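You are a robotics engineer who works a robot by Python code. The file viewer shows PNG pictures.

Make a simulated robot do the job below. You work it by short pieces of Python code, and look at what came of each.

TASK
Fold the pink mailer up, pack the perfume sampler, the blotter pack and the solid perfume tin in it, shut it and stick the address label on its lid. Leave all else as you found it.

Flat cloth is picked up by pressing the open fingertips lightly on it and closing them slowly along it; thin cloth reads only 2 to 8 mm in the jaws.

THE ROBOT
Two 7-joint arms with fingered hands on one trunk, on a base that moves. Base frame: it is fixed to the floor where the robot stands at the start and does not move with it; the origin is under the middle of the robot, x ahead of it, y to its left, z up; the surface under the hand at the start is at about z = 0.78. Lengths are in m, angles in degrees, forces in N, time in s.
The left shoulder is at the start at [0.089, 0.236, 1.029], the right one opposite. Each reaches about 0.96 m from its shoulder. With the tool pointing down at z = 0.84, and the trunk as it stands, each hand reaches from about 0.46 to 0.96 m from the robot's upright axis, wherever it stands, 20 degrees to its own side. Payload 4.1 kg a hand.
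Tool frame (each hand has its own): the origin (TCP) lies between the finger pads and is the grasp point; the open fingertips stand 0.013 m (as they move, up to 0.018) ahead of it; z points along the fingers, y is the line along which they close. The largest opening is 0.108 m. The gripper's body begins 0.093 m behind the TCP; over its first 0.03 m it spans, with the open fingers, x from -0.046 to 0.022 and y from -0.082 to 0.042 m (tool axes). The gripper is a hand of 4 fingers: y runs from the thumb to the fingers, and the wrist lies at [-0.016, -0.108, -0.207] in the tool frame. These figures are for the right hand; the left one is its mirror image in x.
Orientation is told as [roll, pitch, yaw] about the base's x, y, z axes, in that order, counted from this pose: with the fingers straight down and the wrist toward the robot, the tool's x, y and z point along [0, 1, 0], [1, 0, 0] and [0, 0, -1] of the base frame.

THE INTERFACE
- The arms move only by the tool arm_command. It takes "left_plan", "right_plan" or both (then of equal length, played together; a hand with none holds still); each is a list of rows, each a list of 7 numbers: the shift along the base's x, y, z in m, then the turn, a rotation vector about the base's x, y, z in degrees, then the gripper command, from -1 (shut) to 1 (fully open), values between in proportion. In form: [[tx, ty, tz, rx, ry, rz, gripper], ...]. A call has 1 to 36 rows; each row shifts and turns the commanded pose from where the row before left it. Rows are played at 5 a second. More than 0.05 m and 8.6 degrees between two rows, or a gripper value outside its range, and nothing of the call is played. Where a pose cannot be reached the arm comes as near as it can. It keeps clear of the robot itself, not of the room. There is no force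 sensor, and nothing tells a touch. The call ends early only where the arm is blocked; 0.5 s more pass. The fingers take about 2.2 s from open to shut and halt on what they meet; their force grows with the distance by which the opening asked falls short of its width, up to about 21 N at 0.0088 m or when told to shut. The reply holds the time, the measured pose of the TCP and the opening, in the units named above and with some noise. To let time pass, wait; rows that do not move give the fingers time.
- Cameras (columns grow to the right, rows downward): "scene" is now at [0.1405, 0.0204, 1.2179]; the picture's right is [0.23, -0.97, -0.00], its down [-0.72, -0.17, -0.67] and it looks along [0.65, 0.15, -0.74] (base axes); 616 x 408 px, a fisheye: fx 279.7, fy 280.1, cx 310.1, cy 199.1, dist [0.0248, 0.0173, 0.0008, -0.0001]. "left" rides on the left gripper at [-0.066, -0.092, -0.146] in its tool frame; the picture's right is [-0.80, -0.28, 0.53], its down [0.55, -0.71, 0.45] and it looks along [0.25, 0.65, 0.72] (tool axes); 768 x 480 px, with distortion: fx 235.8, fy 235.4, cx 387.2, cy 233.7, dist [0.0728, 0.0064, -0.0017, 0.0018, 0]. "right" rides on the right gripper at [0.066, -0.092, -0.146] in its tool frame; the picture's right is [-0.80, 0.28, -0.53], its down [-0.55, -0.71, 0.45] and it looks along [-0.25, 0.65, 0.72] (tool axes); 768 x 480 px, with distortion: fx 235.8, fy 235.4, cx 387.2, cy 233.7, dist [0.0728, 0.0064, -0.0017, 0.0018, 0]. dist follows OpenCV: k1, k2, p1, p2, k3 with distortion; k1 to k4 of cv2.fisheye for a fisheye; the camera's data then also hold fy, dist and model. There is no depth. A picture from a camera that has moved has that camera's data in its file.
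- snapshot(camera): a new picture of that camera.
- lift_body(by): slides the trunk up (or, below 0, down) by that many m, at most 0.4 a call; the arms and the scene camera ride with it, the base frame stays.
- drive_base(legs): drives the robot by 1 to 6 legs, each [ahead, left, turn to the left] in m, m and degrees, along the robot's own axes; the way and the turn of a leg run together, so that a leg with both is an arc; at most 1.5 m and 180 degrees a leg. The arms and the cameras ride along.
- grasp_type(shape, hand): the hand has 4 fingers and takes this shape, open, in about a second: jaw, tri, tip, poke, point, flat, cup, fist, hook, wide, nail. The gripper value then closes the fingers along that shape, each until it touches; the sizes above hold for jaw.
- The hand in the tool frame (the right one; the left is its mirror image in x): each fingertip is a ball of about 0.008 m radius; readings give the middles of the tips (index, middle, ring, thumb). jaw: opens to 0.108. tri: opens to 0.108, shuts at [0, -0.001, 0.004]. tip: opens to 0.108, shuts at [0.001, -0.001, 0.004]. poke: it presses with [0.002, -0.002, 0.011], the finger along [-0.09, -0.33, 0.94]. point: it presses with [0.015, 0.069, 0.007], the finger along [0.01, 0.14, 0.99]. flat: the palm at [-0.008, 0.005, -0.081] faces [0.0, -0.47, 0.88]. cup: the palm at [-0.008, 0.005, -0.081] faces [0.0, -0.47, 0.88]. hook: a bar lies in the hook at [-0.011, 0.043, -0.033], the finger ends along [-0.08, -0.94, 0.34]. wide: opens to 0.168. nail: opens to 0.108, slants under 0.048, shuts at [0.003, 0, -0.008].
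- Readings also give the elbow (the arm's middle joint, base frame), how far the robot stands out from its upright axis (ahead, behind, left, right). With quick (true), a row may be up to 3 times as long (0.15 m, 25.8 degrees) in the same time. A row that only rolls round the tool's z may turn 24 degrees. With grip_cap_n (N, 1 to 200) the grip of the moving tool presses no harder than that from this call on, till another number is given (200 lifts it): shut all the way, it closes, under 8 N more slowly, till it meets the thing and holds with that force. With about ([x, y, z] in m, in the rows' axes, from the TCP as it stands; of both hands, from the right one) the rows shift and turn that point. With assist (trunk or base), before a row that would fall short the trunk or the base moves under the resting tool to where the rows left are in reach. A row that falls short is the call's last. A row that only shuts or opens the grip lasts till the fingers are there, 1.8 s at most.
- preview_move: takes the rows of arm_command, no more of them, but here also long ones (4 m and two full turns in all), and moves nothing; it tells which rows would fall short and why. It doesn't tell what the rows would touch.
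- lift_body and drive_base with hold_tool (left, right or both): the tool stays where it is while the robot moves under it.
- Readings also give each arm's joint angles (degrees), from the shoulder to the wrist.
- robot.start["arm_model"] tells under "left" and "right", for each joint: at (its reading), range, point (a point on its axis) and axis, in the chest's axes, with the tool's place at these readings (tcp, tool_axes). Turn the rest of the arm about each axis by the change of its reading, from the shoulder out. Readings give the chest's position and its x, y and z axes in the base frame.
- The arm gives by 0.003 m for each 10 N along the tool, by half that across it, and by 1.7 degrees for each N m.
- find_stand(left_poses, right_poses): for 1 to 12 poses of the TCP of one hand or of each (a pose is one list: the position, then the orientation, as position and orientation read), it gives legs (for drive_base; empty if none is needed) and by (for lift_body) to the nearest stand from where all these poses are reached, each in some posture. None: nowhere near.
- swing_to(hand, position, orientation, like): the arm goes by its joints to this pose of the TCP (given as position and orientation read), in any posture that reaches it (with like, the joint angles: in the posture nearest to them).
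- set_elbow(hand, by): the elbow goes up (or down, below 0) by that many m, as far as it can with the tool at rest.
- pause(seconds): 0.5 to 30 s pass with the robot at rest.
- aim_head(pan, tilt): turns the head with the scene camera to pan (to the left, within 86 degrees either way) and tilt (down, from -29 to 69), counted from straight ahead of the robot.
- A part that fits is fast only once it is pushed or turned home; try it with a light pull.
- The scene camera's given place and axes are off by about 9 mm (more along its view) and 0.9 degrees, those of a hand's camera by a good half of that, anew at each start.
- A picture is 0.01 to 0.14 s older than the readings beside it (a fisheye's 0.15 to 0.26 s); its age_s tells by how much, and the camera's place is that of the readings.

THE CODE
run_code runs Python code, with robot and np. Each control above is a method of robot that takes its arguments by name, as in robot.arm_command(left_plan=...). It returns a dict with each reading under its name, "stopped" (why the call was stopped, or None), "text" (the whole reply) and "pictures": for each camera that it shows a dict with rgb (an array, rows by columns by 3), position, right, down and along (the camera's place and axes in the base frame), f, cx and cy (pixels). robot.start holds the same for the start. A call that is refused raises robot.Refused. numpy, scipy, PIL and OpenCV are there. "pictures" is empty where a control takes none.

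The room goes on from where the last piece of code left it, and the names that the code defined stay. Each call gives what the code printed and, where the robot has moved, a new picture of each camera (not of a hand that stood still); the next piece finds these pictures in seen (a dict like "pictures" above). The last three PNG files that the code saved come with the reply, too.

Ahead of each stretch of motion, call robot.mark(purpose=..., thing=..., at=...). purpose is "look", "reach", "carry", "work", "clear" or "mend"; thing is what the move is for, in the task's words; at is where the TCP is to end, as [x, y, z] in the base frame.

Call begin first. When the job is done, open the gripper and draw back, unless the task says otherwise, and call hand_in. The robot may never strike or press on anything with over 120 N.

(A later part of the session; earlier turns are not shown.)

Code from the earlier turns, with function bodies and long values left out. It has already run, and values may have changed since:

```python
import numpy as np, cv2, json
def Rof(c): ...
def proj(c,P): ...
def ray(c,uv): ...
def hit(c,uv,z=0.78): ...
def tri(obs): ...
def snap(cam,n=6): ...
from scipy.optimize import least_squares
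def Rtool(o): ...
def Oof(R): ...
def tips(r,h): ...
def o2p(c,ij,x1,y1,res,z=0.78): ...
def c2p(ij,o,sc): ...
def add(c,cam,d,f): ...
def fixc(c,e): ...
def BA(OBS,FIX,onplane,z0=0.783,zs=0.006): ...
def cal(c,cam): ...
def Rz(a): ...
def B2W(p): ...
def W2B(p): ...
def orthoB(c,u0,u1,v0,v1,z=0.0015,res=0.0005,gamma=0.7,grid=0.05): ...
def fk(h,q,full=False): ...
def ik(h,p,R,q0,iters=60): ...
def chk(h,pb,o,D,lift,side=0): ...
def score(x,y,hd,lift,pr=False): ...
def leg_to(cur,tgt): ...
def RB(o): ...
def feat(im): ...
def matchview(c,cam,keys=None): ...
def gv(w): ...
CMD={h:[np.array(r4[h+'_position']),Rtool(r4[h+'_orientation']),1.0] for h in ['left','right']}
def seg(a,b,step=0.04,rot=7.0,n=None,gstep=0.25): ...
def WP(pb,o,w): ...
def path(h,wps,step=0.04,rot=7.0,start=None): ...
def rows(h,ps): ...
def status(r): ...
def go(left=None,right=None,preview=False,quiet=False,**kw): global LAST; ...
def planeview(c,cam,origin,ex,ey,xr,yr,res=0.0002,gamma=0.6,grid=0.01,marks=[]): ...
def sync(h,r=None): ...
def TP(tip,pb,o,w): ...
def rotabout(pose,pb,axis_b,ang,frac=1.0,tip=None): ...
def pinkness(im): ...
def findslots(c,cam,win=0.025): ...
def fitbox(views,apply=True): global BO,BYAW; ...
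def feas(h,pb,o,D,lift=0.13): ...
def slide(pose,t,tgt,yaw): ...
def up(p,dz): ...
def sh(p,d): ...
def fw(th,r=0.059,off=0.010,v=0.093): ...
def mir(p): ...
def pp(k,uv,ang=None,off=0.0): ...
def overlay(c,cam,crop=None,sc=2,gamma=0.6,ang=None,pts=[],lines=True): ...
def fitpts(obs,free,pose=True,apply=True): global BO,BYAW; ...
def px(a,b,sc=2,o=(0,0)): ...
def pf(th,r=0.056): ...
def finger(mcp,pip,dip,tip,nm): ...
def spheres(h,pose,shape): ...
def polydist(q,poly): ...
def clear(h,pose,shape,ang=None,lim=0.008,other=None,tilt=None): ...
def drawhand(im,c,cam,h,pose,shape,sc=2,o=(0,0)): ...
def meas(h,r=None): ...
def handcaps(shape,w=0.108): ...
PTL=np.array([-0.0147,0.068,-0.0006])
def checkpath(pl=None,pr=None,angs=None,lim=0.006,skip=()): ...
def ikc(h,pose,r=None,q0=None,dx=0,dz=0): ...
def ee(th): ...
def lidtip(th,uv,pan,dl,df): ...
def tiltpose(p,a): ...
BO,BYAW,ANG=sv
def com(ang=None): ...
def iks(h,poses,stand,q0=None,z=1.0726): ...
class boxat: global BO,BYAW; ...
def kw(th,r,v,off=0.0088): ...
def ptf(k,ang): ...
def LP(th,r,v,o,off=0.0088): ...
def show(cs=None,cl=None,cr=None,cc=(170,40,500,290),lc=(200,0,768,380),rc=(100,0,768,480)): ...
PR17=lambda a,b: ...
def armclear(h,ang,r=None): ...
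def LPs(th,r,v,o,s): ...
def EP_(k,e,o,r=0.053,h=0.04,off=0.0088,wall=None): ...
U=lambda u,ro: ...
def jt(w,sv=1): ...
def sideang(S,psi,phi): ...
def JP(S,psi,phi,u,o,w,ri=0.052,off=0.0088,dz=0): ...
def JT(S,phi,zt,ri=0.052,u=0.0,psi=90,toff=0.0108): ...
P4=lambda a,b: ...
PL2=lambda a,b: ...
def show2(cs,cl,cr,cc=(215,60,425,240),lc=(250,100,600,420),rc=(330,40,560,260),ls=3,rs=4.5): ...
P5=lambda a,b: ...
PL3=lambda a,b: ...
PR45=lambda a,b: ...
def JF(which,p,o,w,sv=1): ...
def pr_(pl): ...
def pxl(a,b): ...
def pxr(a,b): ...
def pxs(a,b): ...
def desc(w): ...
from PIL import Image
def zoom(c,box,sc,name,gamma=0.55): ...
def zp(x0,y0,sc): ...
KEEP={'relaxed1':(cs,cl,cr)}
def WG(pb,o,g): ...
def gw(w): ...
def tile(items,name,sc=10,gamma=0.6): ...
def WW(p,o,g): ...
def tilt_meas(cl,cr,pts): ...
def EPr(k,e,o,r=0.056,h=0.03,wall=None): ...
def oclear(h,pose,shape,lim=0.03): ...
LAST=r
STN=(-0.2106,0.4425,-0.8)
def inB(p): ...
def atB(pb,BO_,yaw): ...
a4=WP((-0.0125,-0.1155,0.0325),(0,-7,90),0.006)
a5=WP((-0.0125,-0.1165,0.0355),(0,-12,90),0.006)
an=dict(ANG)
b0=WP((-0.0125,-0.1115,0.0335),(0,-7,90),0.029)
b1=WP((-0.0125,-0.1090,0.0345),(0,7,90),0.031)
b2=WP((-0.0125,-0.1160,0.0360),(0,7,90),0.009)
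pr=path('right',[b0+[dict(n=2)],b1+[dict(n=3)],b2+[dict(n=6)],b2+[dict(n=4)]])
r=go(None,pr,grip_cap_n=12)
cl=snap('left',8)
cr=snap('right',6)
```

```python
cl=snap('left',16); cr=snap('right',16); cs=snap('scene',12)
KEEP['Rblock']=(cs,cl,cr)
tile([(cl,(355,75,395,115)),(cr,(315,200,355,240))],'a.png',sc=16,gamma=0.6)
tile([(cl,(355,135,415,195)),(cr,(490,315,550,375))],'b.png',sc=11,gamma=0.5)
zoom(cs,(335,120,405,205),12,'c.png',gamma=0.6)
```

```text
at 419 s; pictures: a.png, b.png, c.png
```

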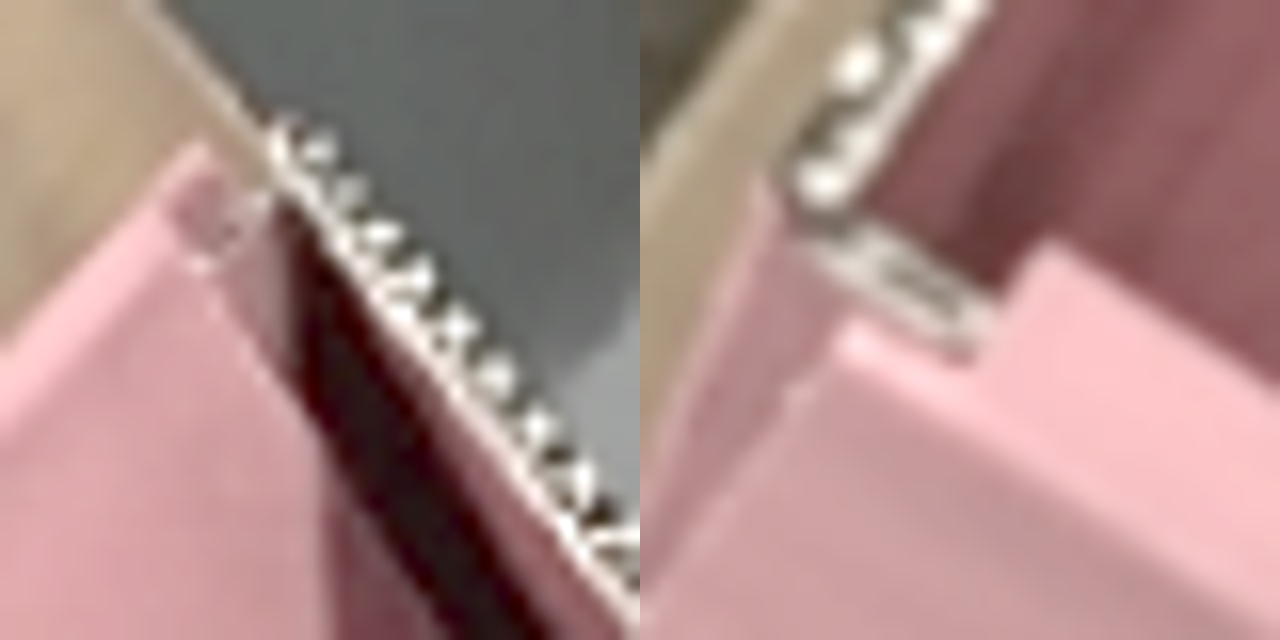

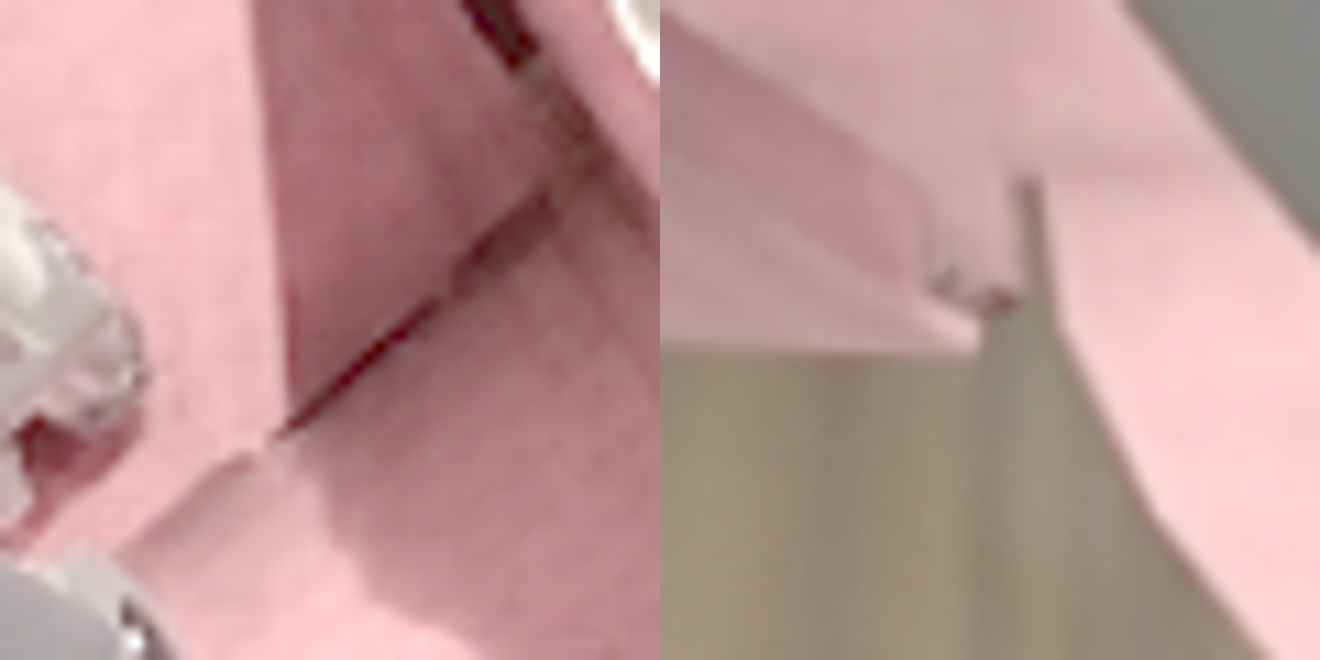

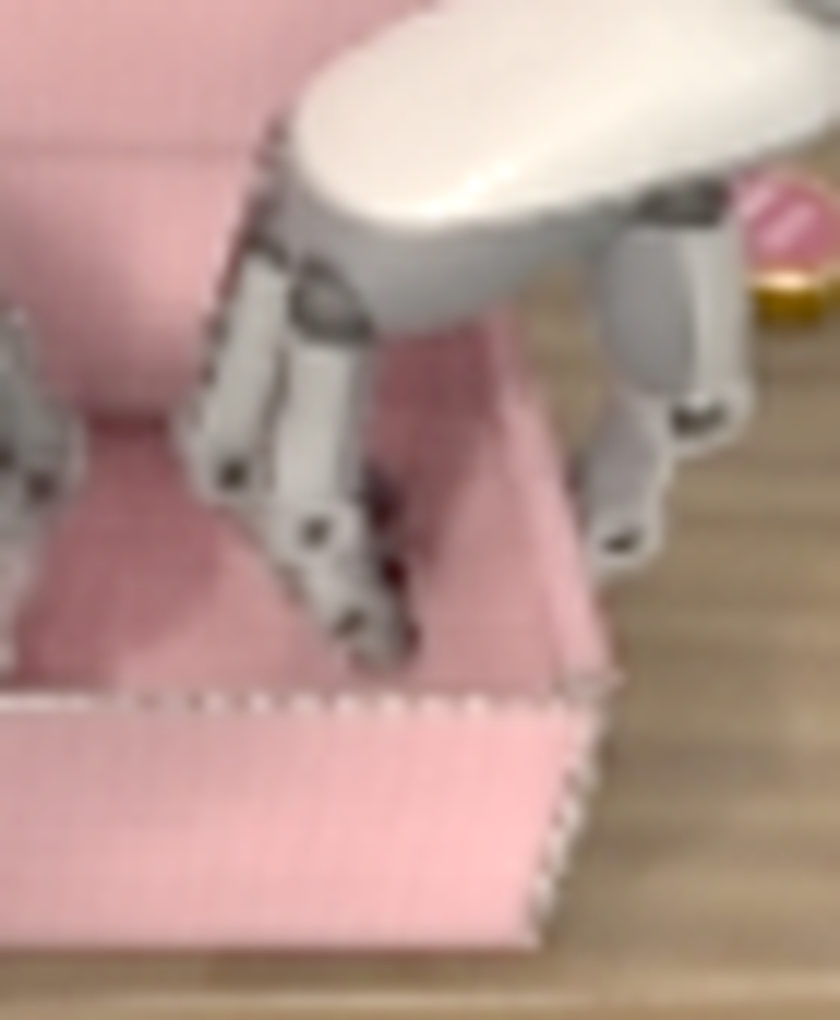

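```python
b3=WP((-0.0125,-0.1165,0.0365),(0,7,90),0.004)
pr=path('right',[b3+[dict(n=1)],b3+[dict(n=7)]])
robot.mark(purpose='work',thing='pink mailer right side wall (tabs into the slots)',at=pr[-1][0].tolist())
r=go(None,pr,grip_cap_n=200); print(r['right_fingertips']); print(W2B(tips(r,'right')))
cl0=cl; cr0=cr
cs=snap('scene',3); cl=snap('left',8); cr=snap('right',6)
zoom(cr,(260,180,480,390),5,'a.png',gamma=0.45)
zoom(cl,(320,70,440,210),8,'b.png',gamma=0.45)
Image.fromarray(overlay(cl,'left',crop=(320,70,440,210),sc=8,gamma=0.5)).save('c.png')
```

```text
left B [-0.0072  0.0361  0.0146] o [  2.7  -0.4 -90.7] err mm [-2.   0.1  5.1] deg 0.5 w 0.0684 
    idx [-0.0166 -0.007   0.0107] th [-0.0019  0.0789  0.0119] tool [-0.009, 0.0432, 0.0038] [0.0047, -0.0429, 0.0026] q [ 103   40 -128   90   -2   24   87]
right B [-0.0132 -0.1174  0.035 ] o [ 0.5  7.  89.8] err mm [-0.7 -0.9 -1.5] deg 0.6 w 0.0132 
    idx [-0.0218 -0.1057  0.0305] th [-0.0139 -0.1257  0.0357] tool [0.0087, 0.0121, 0.0031] [0.0007, -0.0083, 0.0003] q [ 104   54 -130   89  -18   38   93]
[[0.0087, 0.0121, 0.0031], [-0.0102, 0.0118, 0.0022], [-0.0267, 0.0116, -0.0004], [0.0007, -0.0083, 0.0003]]
[[-0.0218 -0.1057  0.0305]
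 [-0.0029 -0.106   0.0313]
 [ 0.0136 -0.106   0.0338]
 [-0.0139 -0.1257  0.0357]]
at 421 s; pictures: scene, right, a.png, b.png, c.png
```

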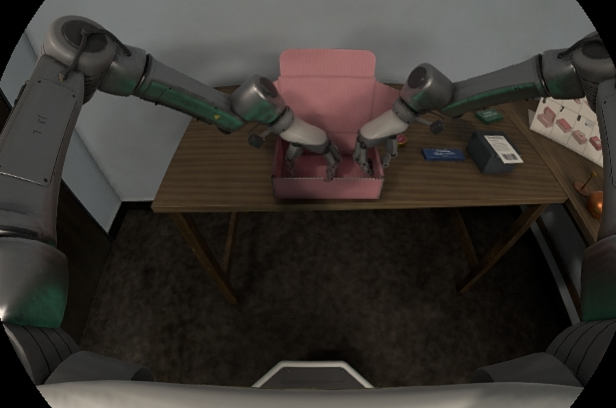

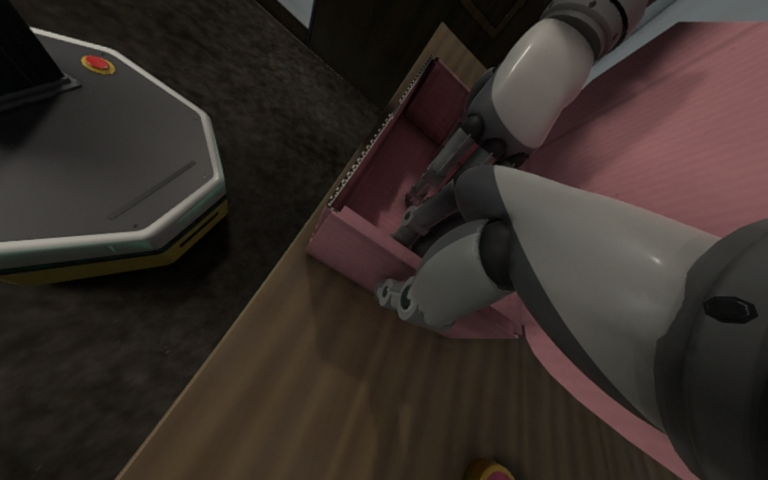

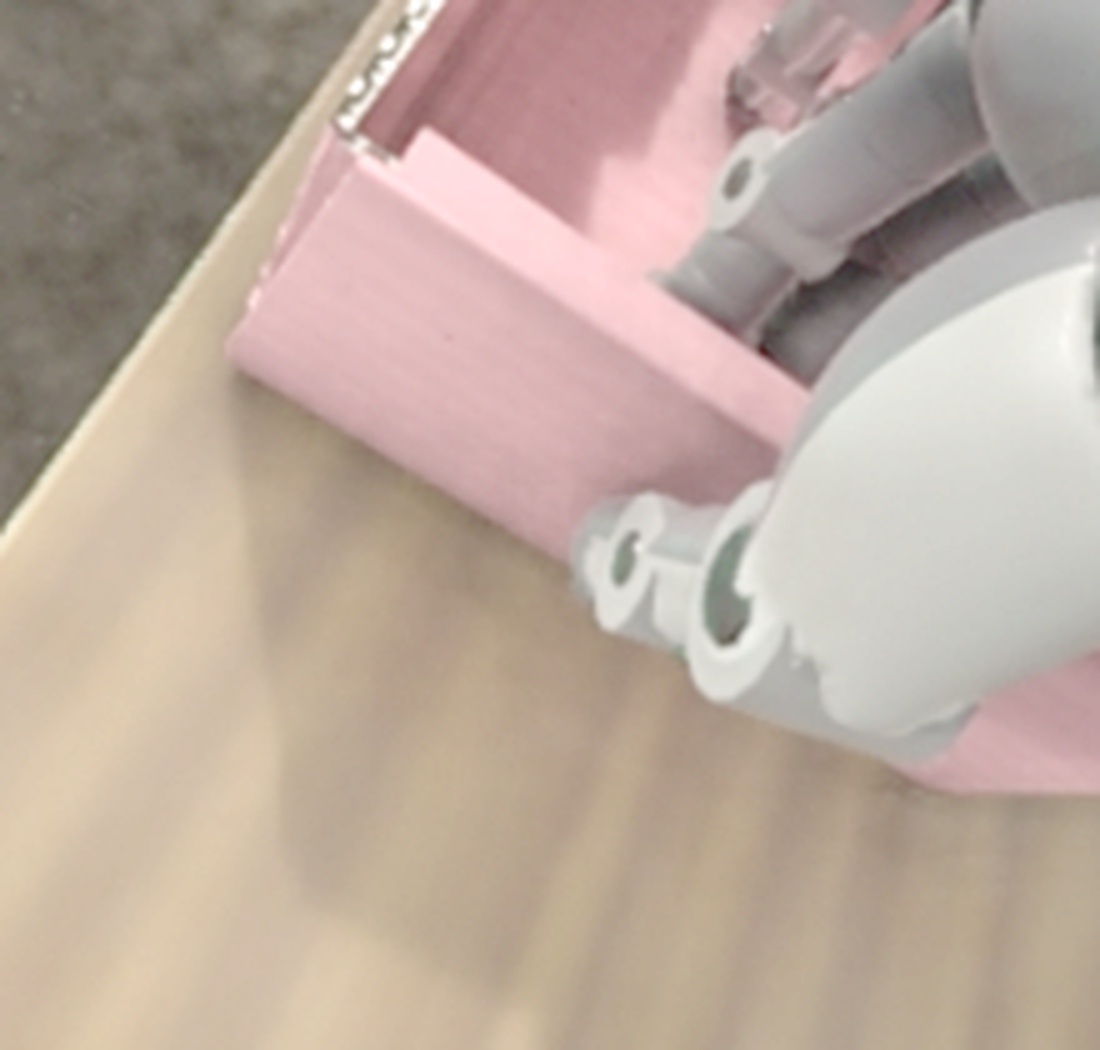

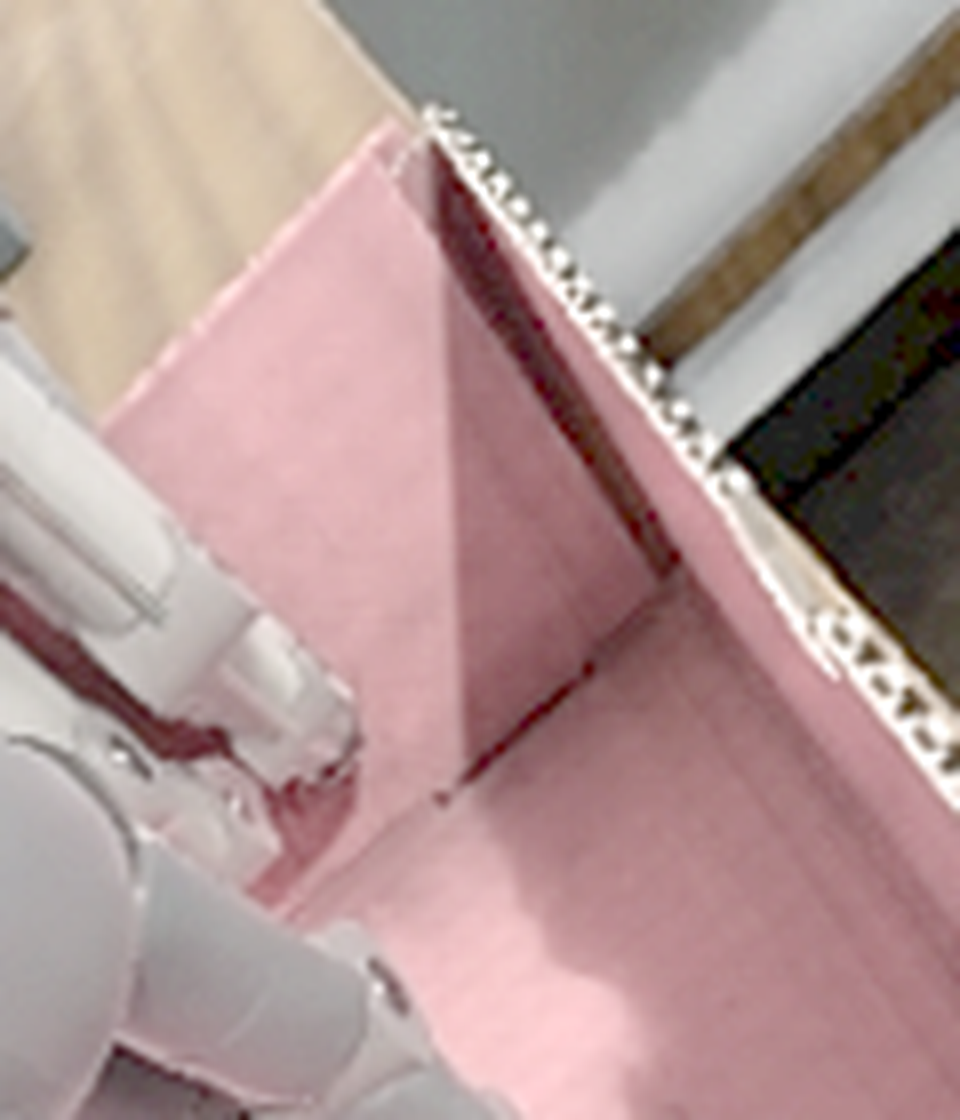

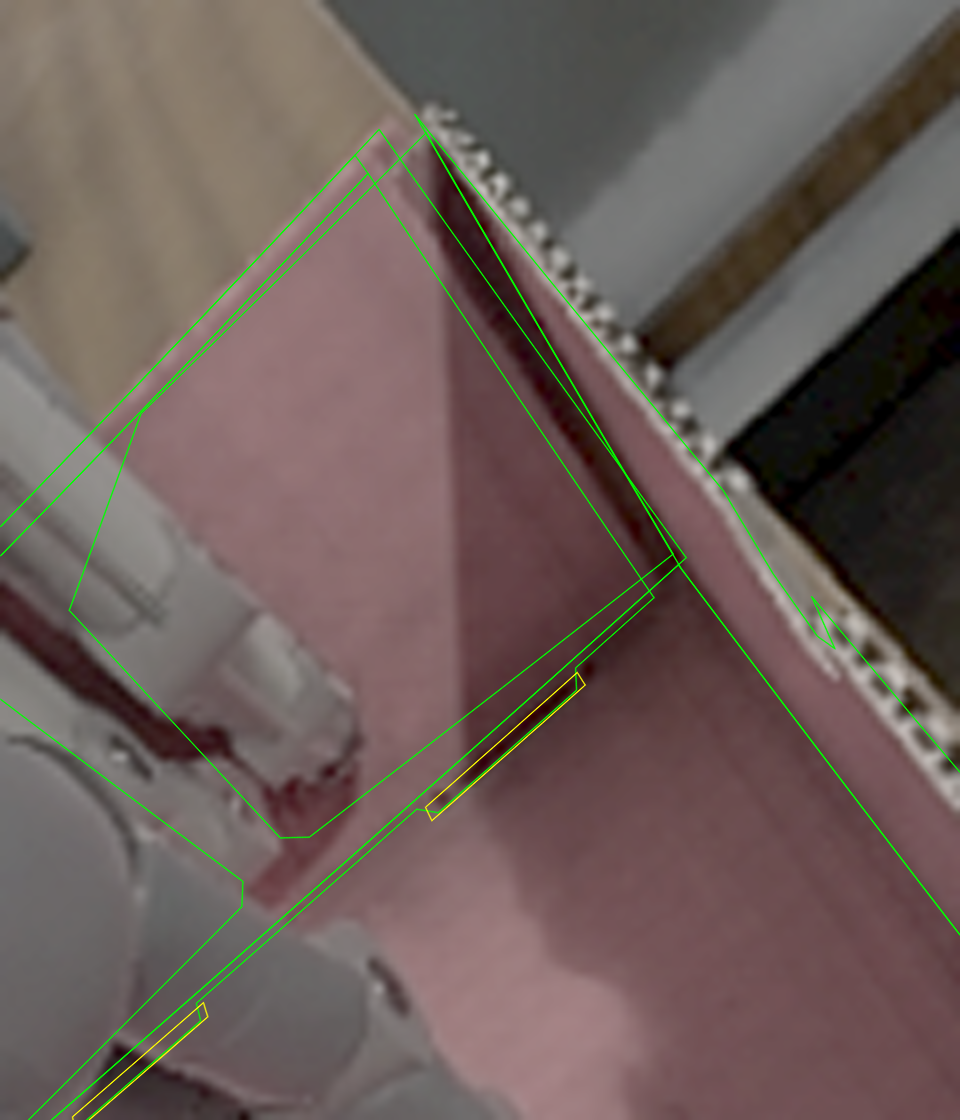

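```python
KEEP['Rshut']=(cs,cl,cr)
ANG.update(oR=90,sR=78,iR=102)
PTLv=np.array(PTL); print(PTLv)
Rc=[CMD['right'][0]+[0,0,-0.005],CMD['right'][1],gv(0.008)]
for o in [(5,-13,-58),(5,-20,-58),(0,-20,-50),(10,-20,-65),(0,-13,-45),(0,-25,-60)]:
    w=TP(PTLv,(-0.058,-0.110,0.082),o,0.108)
    x=iks('left',[w],STN)[0]
    print(o,clear('left',w,'point',lim=0.012,other=('right',Rc,'jaw')),x)
tile([(KEEP['rel'][1],(375,165,455,235)),(cl,(350,120,430,190))],'a.png',sc=8,gamma=0.6)
```

```text
[-0.0147  0.068  -0.0006]
(5, -13, -58) {'sR:i3': 0, 'iR:i3': 0, 'eFR:i3': 5, 'oR:i3': 5, 'HAND:r1-i1': 14} (array([  94,   43, -107,  123,   18,  -38,   86]), np.float64(0.0), 20, array([0.24, 0.8 , 1.15]))
(5, -20, -58) {'sR:i3': 0, 'iR:i3': 0, 'eFR:i3': 5, 'oR:i3': 5, 'F:m2': 9, 'F:m3': 10, 'F:t1': 11, 'sR:i2': 12, 'iR:i2': 12, 'HAND:r1-i1': 17} (array([  84,   44, -101,  123,    6,  -40,   86]), np.float64(0.0), 21, array([0.24, 0.82, 1.09]))
(0, -20, -50) {'sR:i3': 0, 'iR:i3': 0, 'eFR:i3': 5, 'oR:i3': 5, 'F:m2': 7, 'F:m3': 7, 'HAND:r1-i1': 23} (array([ 81,  43, -99, 125,   8, -46,  91]), np.float64(0.0), 19, array([0.24, 0.82, 1.08]))
(10, -20, -65) {'sR:i3': 0, 'iR:i3': 0, 'eFR:i3': 5, 'oR:i3': 5, 'F:t1': 9, 'F:t2': 11, 'sR:i2': 12, 'iR:i2': 12, 'HAND:r1-i1': 13} (array([  85,   45, -103,  121,    4,  -35,   82]), np.float64(0.0), 22, array([0.24, 0.82, 1.1 ]))
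(0, -13, -45) {'sR:i3': 0, 'iR:i3': 0, 'eFR:i3': 5, 'oR:i3': 5, 'HAND:r1-i1': 24} (array([  90,   41, -102,  127,   20,  -51,   94]), np.float64(0.0), 17, array([0.25, 0.79, 1.13]))
(0, -25, -60) {'sR:i3': 0, 'iR:i3': 0, 'F:t1': 3, 'F:t2': 5, 'F:m2': 5, 'eFR:i3': 5, 'oR:i3': 5, 'F:m3': 6, 'F:t0': 11, 'HAND:r1-i1': 16} (array([ 75,  46, -96, 119,   1, -29,  85]), np.float64(0.0), 24, array([0.22, 0.85, 1.05]))
at 421 s; pictures: a.png
```

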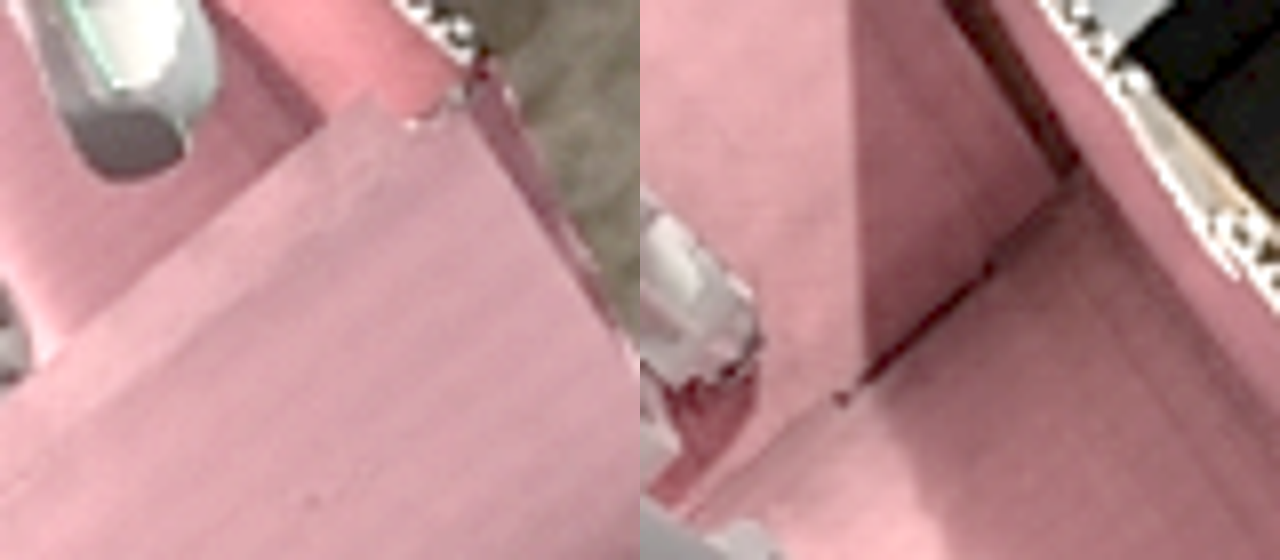

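```python
b4=WP((-0.0125,-0.1160,0.0325),(0,7.5,90),0.004); b5=WP((-0.0125,-0.1155,0.0255),(0,10,90),0.004)
pr=path('right',[b4+[dict(n=2)],b5+[dict(n=4)],b5+[dict(n=2)]])
robot.mark(purpose='work',thing='pink mailer right side wall (tabs into the slots)',at=pr[-1][0].tolist())
r=go(None,pr,grip_cap_n=10); print(r['right_fingertips']); print(W2B(tips(r,'right')))
cl0=cl; cr0=cr
cs=snap('scene',3); cl=snap('left',12); cr=snap('right',8)
tile([(cl0,(350,125,420,185)),(cl,(350,125,420,185)),(cl0,(340,70,410,130)),(cl,(340,70,410,130))],'a.png',sc=9,gamma=0.55)
tile([(cr0,(300,190,370,260)),(cr,(300,190,370,260))],'b.png',sc=9,gamma=0.55)
```

```text
left B [-0.0077  0.0358  0.0147] o [  2.7  -0.4 -90.6] err mm [-2.5 -0.2  5.2] deg 0.5 w 0.0682 
    idx [-0.017  -0.0074  0.0108] th [-0.0025  0.0786  0.012 ] tool [-0.009, 0.0432, 0.0038] [0.0047, -0.0429, 0.0026] q [ 103   40 -128   90   -2   24   87]
right B [-0.0134 -0.1168  0.0285] o [ 0.3  9.7 89.7] err mm [-0.9 -1.3  3. ] deg 0.6 w 0.0125 
    idx [-0.0208 -0.1067  0.023 ] th [-0.0148 -0.1284  0.0288] tool [0.0075, 0.0109, 0.0038] [0.0014, -0.0115, 0.0017] q [ 104   53 -129   88  -23   38   98]
[[0.0075, 0.0109, 0.0038], [-0.0102, 0.0118, 0.0022], [-0.0267, 0.0116, -0.0004], [0.0014, -0.0115, 0.0017]]
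[[-0.0208 -0.1067  0.023 ]
 [-0.0031 -0.1056  0.0243]
 [ 0.0134 -0.1055  0.0268]
 [-0.0148 -0.1284  0.0288]]
at 423 s; pictures: scene, right, a.png, b.png
```

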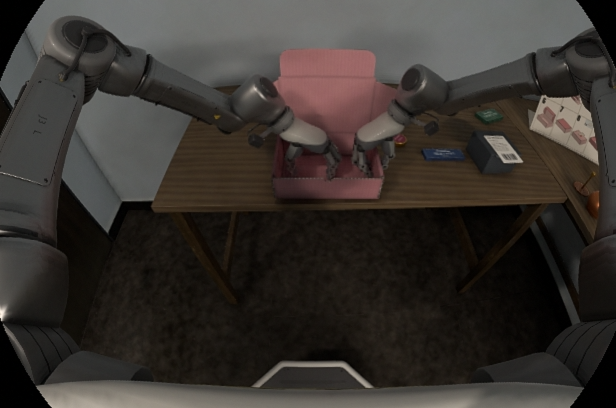

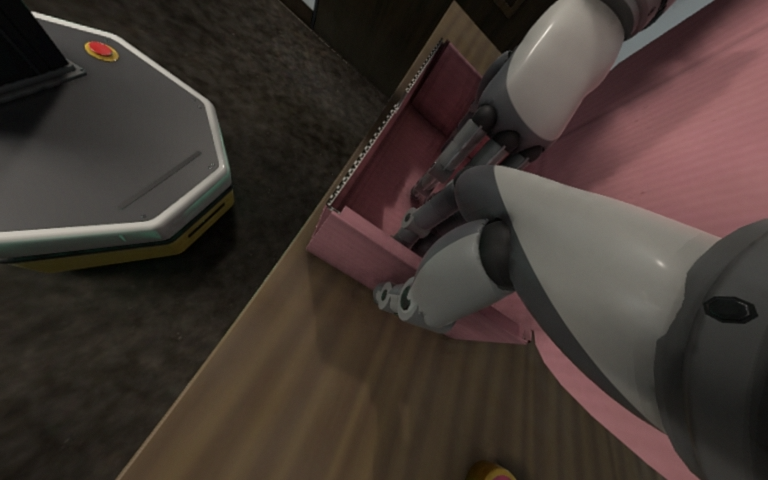

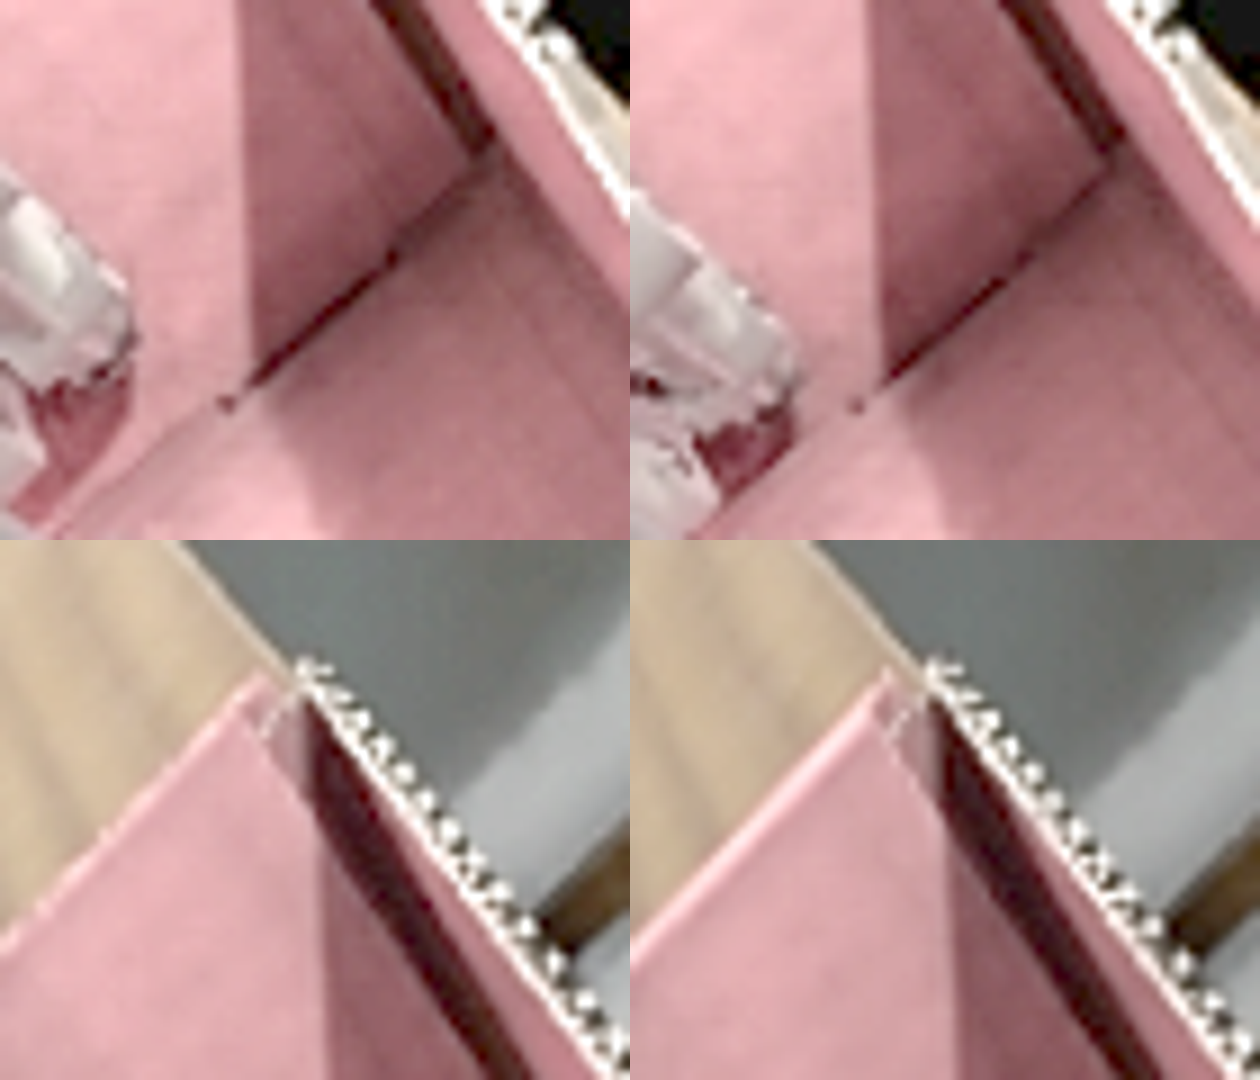

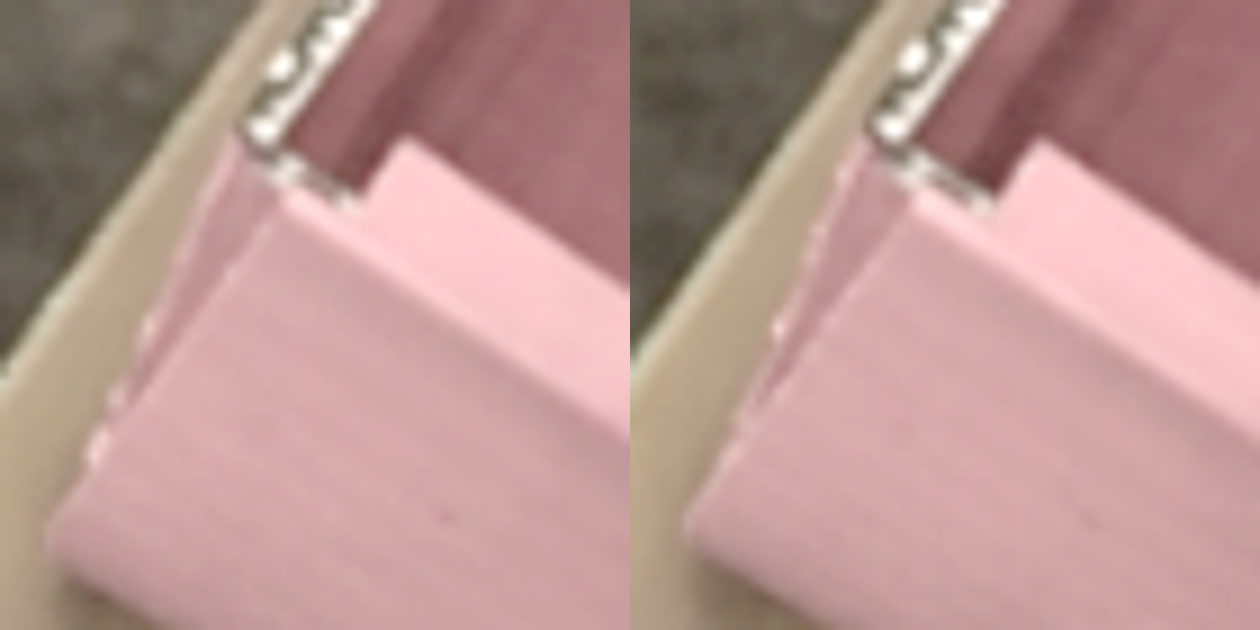

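```python
robot.mark(purpose='work',thing='pink mailer right side wall (hold, then try the lock)',at=CMD['right'][0].tolist())
robot.pause(seconds=12)
cl0=snap('left',12); cr0=snap('right',6)
p,R,g=CMD['right']
pr=[[p,R,gv(w)] for w in (0.008,0.011,0.014,0.017,0.020,0.020)]
r=go(None,pr,grip_cap_n=10); print(r['right_fingertips']); print(W2B(tips(r,'right')))
cs=snap('scene',3); cl=snap('left',12); cr=snap('right',8)
tile([(cl0,(350,125,420,185)),(cl,(350,125,420,185)),(cl0,(340,70,410,130)),(cl,(340,70,410,130))],'a.png',sc=9,gamma=0.55)
tile([(cr0,(300,190,370,260)),(cr,(300,190,370,260))],'b.png',sc=9,gamma=0.55)
```

```text
left B [-0.0077  0.0358  0.0147] o [  2.7  -0.4 -90.6] err mm [-2.5 -0.2  5.2] deg 0.5 w 0.0682 
    idx [-0.017  -0.0074  0.0108] th [-0.0025  0.0786  0.012 ] tool [-0.009, 0.0432, 0.0038] [0.0047, -0.0429, 0.0026] q [ 103   40 -128   90   -2   24   87]
right B [-0.0131 -0.1158  0.0253] o [ 0.2  9.8 89.8] err mm [-0.6 -0.3 -0.2] deg 0.4 w 0.0197 
    idx [-0.0221 -0.1006  0.0184] th [-0.0127 -0.1347  0.0258] tool [0.0091, 0.0161, 0.0043] [-0.0005, -0.0187, 0.0027] q [ 104   52 -129   88  -23   38   98]
[[0.0091, 0.0161, 0.0043], [-0.0103, 0.0172, 0.0044], [-0.0271, 0.018, -0.0003], [-0.0005, -0.0187, 0.0027]]
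[[-0.0221 -0.1006  0.0184]
 [-0.0027 -0.0996  0.018 ]
 [ 0.0141 -0.0981  0.0224]
 [-0.0127 -0.1347  0.0258]]
at 437 s; pictures: scene, right, a.png, b.png
```

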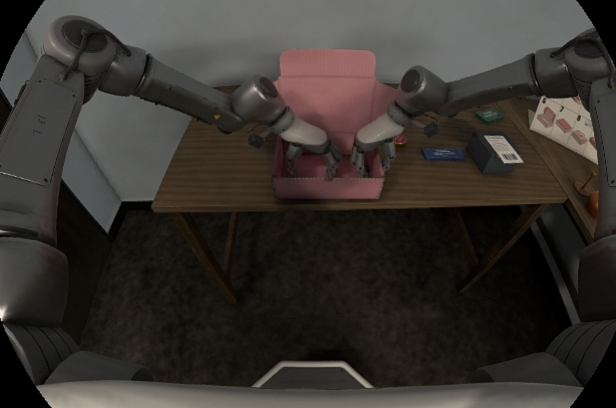

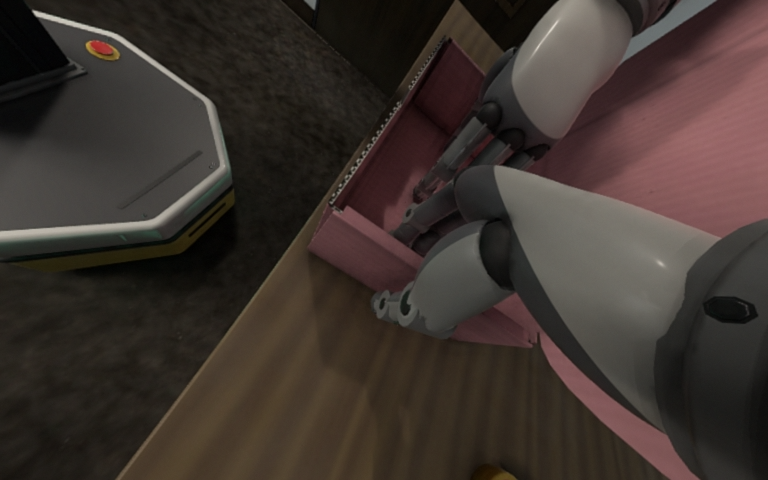

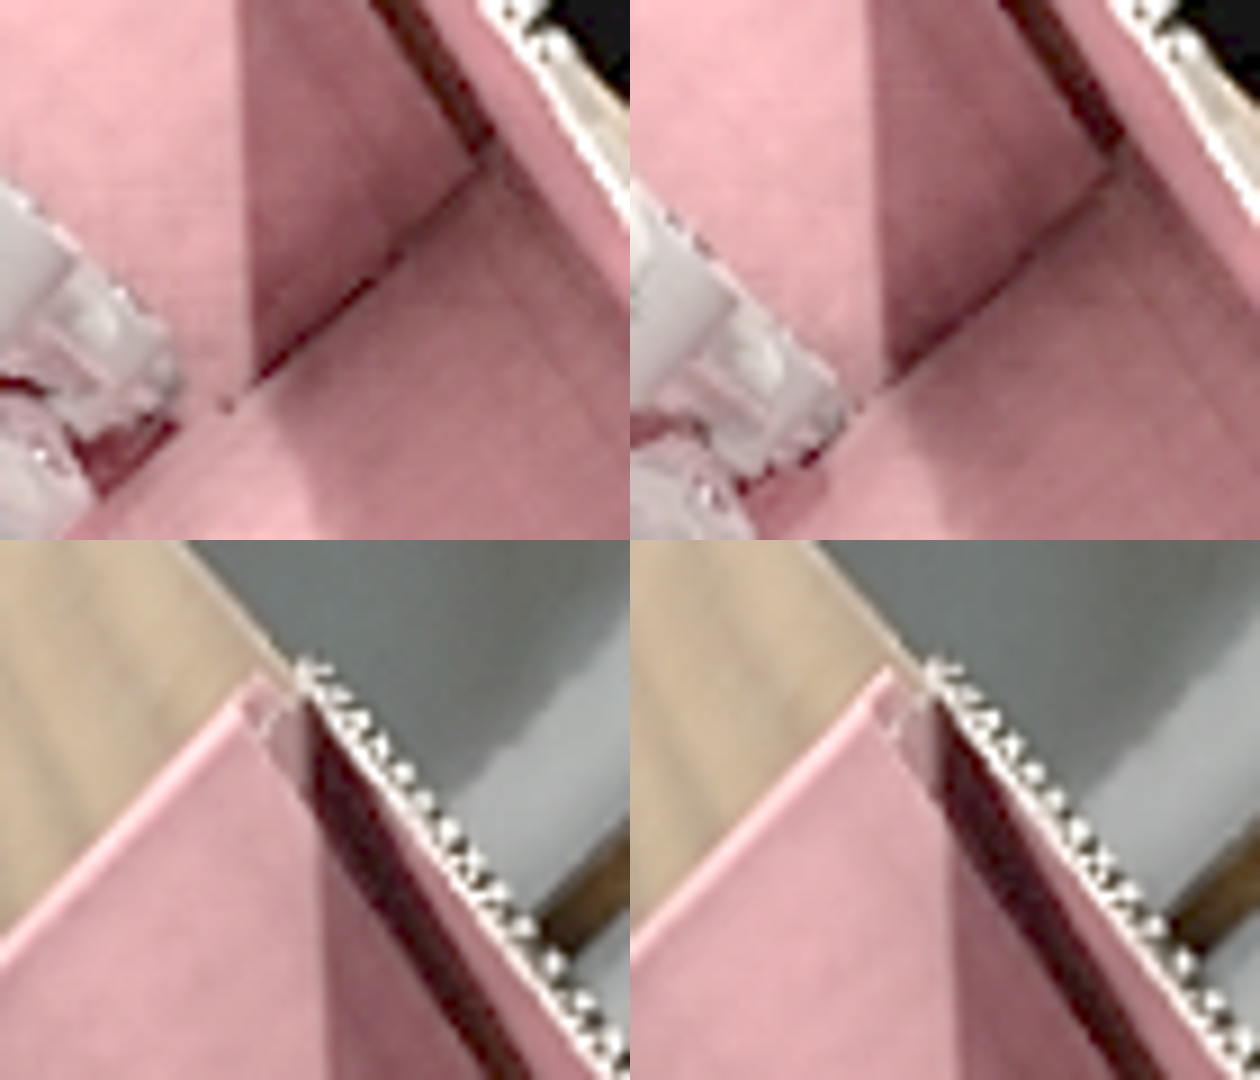

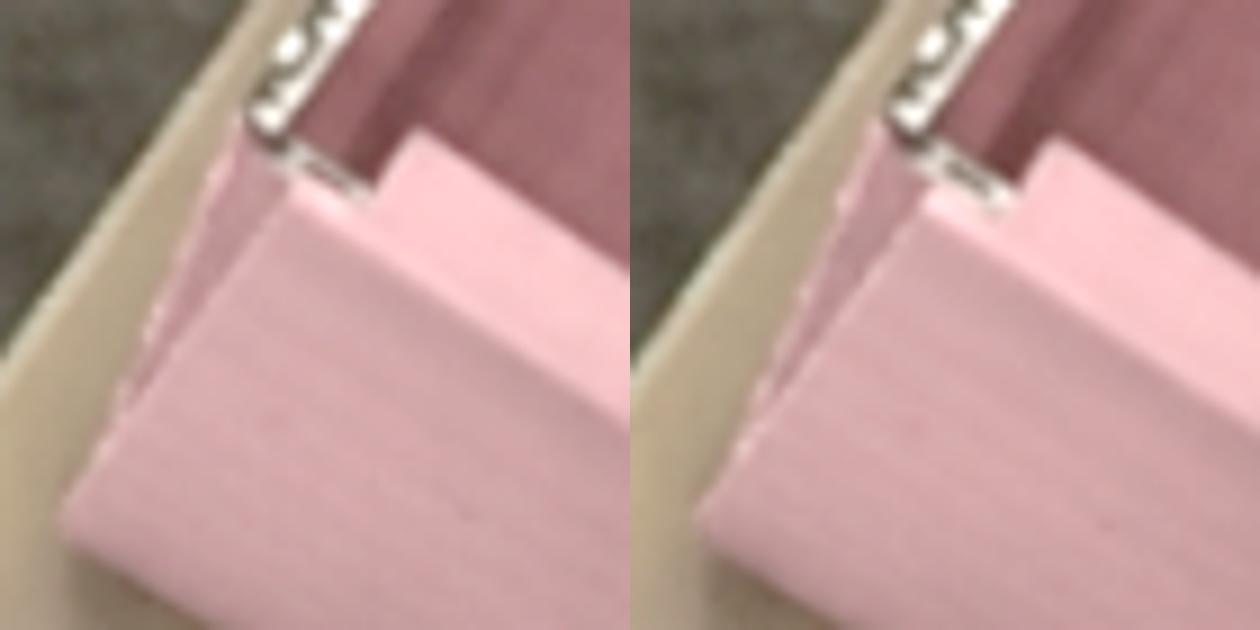

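```python
KEEP['Rlock']=(cs,cl,cr)
ANG.update(oR=90,sR=88,iR=92,eKR=90,eFR=90)
cs=snap('scene',24)
tile([(cs,(465,100,515,135)),(cs,(418,138,468,173)),(cs,(378,122,428,157)),(cs,(475,130,525,165))],'a.png',sc=13,gamma=0.7)
print(KEEP.keys())
print({k:v for k,v in LAST.items() if k not in ('pictures','text')})
```

```text
dict_keys(['relaxed1', 'pinch2', 'wide0', 'sq', 'relaxed2', 'pinch3', 'pre', 'press1', 'press2', 'press3', 'rel', 'Rblock', 'Rshut', 'Rlock'])
{'stopped': None, 'time': 437.3, 'left_position': [0.4073, 0.4342, 0.7947], 'left_orientation': [2.7, -0.4, -91.2], 'left_grip_width': 0.0682, 'left_shape': 'jaw', 'left_fingertips': [[-0.009, 0.0432, 0.0038], [0.01, 0.0426, 0.0041], [0.0283, 0.0432, 0.0011], [0.0047, -0.0429, 0.0026]], 'left_joint angles': [102.9, 40.0, -127.6, 89.9, -2.3, 23.7, 87.2], 'left_elbow': [0.2429, 0.7708, 1.1907], 'right_position': [0.4004, 0.2827, 0.8053], 'right_orientation': [0.2, 9.8, 89.2], 'right_grip_width': 0.0197, 'right_shape': 'jaw', 'right_fingertips': [[0.0091, 0.0161, 0.0043], [-0.0103, 0.0172, 0.0044], [-0.0271, 0.018, -0.0003], [-0.0005, -0.0187, 0.0027]], 'right_joint angles': [103.5, 52.5, -129.4, 88.4, -22.7, 37.8, 97.6], 'right_elbow': [0.19, 0.0293, 1.2097], "right joints allow a turn about the tool's z of": [40.0, -300.0], 'trunk travel left (down, up)': [-0.576, 0.364], 'robot x, y, heading': [-0.2107, 0.4424, -0.8], 'stands out': [0.693, 0.289, 0.412, 0.49], 'chest position': [-0.2083, 0.4451, 1.0683], 'chest axes': [[0.9998, -0.0199, -0.0038], [0.0199, 0.9998, 0.0004], [0.0038, -0.0005, 1.0]], 'head pan, tilt': [0.0, 48.1]}
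at 437 s; pictures: a.png
```

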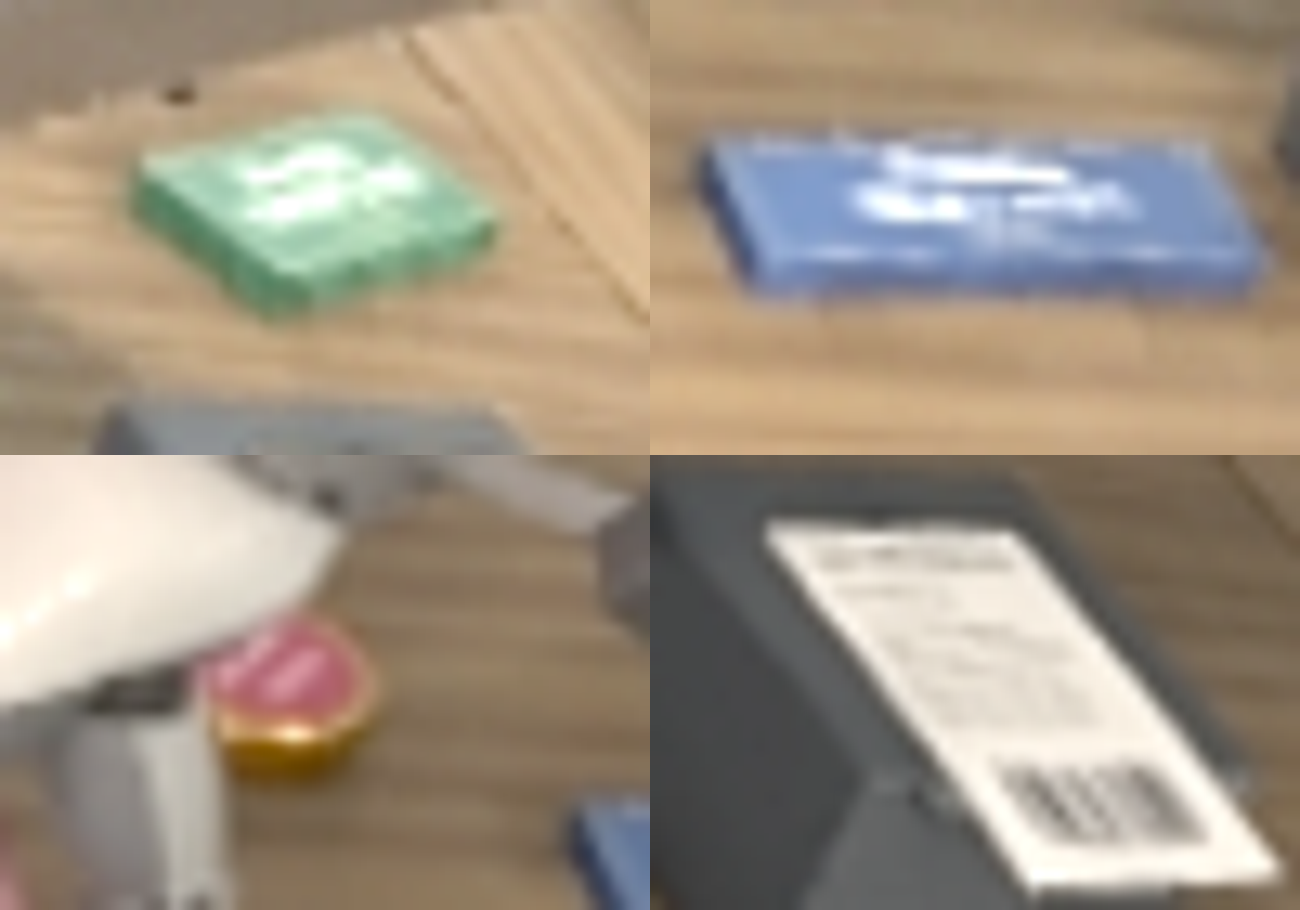

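```python
def fitbox(obs,x0,prior=None):
    """obs: (cam cal,(sx,sy,top),px); x=(cx,cy,yaw,lx,ly,h)"""
    def P(x,s): return np.array([x[0],x[1],0.78])+Rz(x[2])@np.array([s[0]*x[3]/2,s[1]*x[4]/2,s[2]*x[5]])
    f=lambda x:np.concatenate([proj(c,P(x,s))[0]-np.array(p) for c,s,p in obs])
    o=least_squares(f,x0,x_scale=[.01,.01,5,.01,.01,.01]); print(np.round(o.x,4),'res',np.round(o.fun,1)); return o.x
CS=cal(cs,'scene'); A=zp(465,100,13); B=lambda a,b:zp(418,138,13)(a-650,b)
SAM=fitbox([(CS,(1,1,1),A(138,165)),(CS,(1,-1,1),A(362,113)),(CS,(-1,-1,1),A(500,212)),(CS,(-1,1,1),A(278,277)),(CS,(-1,1,0),A(272,322)),(CS,(1,1,0),A(133,210))],[0.73,-0.24,23,0.055,0.12,0.02])
BLO=fitbox([(CS,(1,1,1),B(708,145)),(CS,(1,-1,1),B(1205,145)),(CS,(-1,-1,1),B(1268,257)),(CS,(-1,1,1),B(762,255)),(CS,(-1,1,0),B(755,296)),(CS,(-1,-1,0),B(1252,296))],[0.495,0.053,2,0.04,0.132,0.01])
Cc=lambda a,b:zp(378,122,13)(a,b-455)
print(hit(CS,np.array([Cc(378,678),Cc(290,612),Cc(292,738)]),0.797),hit(CS,np.array([Cc(288,780)]),0.78))
def WW(p,o,g): return [np.array(p,float),Rtool(o),g]
gs=WW((SAM[0],SAM[1],0.795),(0,0,SAM[2]),0.5)
for st in [(-0.05,0.2,0),(-0.05,0.3,10),(-0.05,0.32,15),(-0.03,0.3,10),(-0.03,0.34,15),(-0.02,0.3,0)]:
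    print(st,iks('right',[gs],st,q0=[60,40,-80,60,0,0,30])[0],iks('right',[WP((0,-0.04,0.02),(0,0,90),0.06)],st)[0][:3],iks('right',[WP((0,0.07,0.02),(0,0,0),0.06)],st)[0][:3])
```

```text
[ 0.7272 -0.2438 23.9201  0.0557  0.1195  0.014 ] res [ 0.3  0.3  0.1 -0.1 -0.   0.1  0.5  0.  -0.4 -0.3 -0.5 -0.1]
[0.4906 0.0527 2.1637 0.0374 0.1293 0.0114] res [ 0.  -0.1 -0.1  0.2  0.1 -0.   0.3  0.1 -0.3  0.  -0.  -0.1]
[[0.5435 0.1568 0.797 ]
 [0.5674 0.1715 0.797 ]
 [0.5211 0.1831 0.797 ]] [[0.5275 0.1787 0.78  ]]
(-0.05, 0.2, 0) (array([  86,   63, -127,   56,   -8,   29,  119]), np.float64(0.0), 20, array([ 0.32, -0.29,  1.13])) (array([ 111,   23, -124,  103,   -8,    3,  113]), np.float64(0.0), 22) (array([ 123,   -5, -109,  100,   74,  -63,  138]), np.float64(0.0), 17)
(-0.05, 0.3, 10) (array([  69,   79, -112,   46,   -8,   41,  109]), np.float64(0.0), 34, array([ 0.33, -0.21,  1.1 ])) (array([ 108,   48, -133,  120,  -19,   -2,  111]), np.float64(0.0), 13) (array([ 106,   19, -108,  125,   58,  -81,  146]), np.float64(0.0), 18)
(-0.05, 0.32, 15) (array([  62,   85, -110,   45,   -4,   44,  105]), np.float64(0.0), 37, array([ 0.33, -0.19,  1.1 ])) (array([ 108,   57, -138,  125,  -23,   -3,  112]), np.float64(0.0), 9) (array([ 102,   27, -108,  132,   56,  -86,  148]), np.float64(0.0), 12)
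(-0.03, 0.3, 10) (array([  70,   83, -114,   53,   -9,   38,  109]), np.float64(0.0), 33, array([ 0.33, -0.23,  1.12])) (array([ 109,   47, -134,  124,  -16,   -6,  109]), np.float64(0.0), 12) (array([ 107,   18, -107,  127,   59,  -83,  149]), np.float64(0.0), 16)
(-0.03, 0.34, 15) (array([  60,   88, -108,   47,   -2,   44,  102]), np.float64(0.0), 38, array([ 0.34, -0.18,  1.1 ])) (array([ 109,   59, -141,  130,  -24,   -6,  110]), np.float64(0.0), 6) (array([ 100,   28, -108,  137,   54,  -90,  151]), np.float64(0.0), 7)
(-0.02, 0.3, 0) (array([  76,   68, -115,   46,  -12,   40,  113]), np.float64(0.0), 31, array([ 0.32, -0.23,  1.1 ])) (array([ 110,   36, -128,  118,  -16,   -1,  111]), np.float64(0.0), 18) (array([ 111,    8, -105,  121,   60,  -78,  145]), np.float64(0.0), 22)
at 437 s; pictures: none, as the robot has not moved
```

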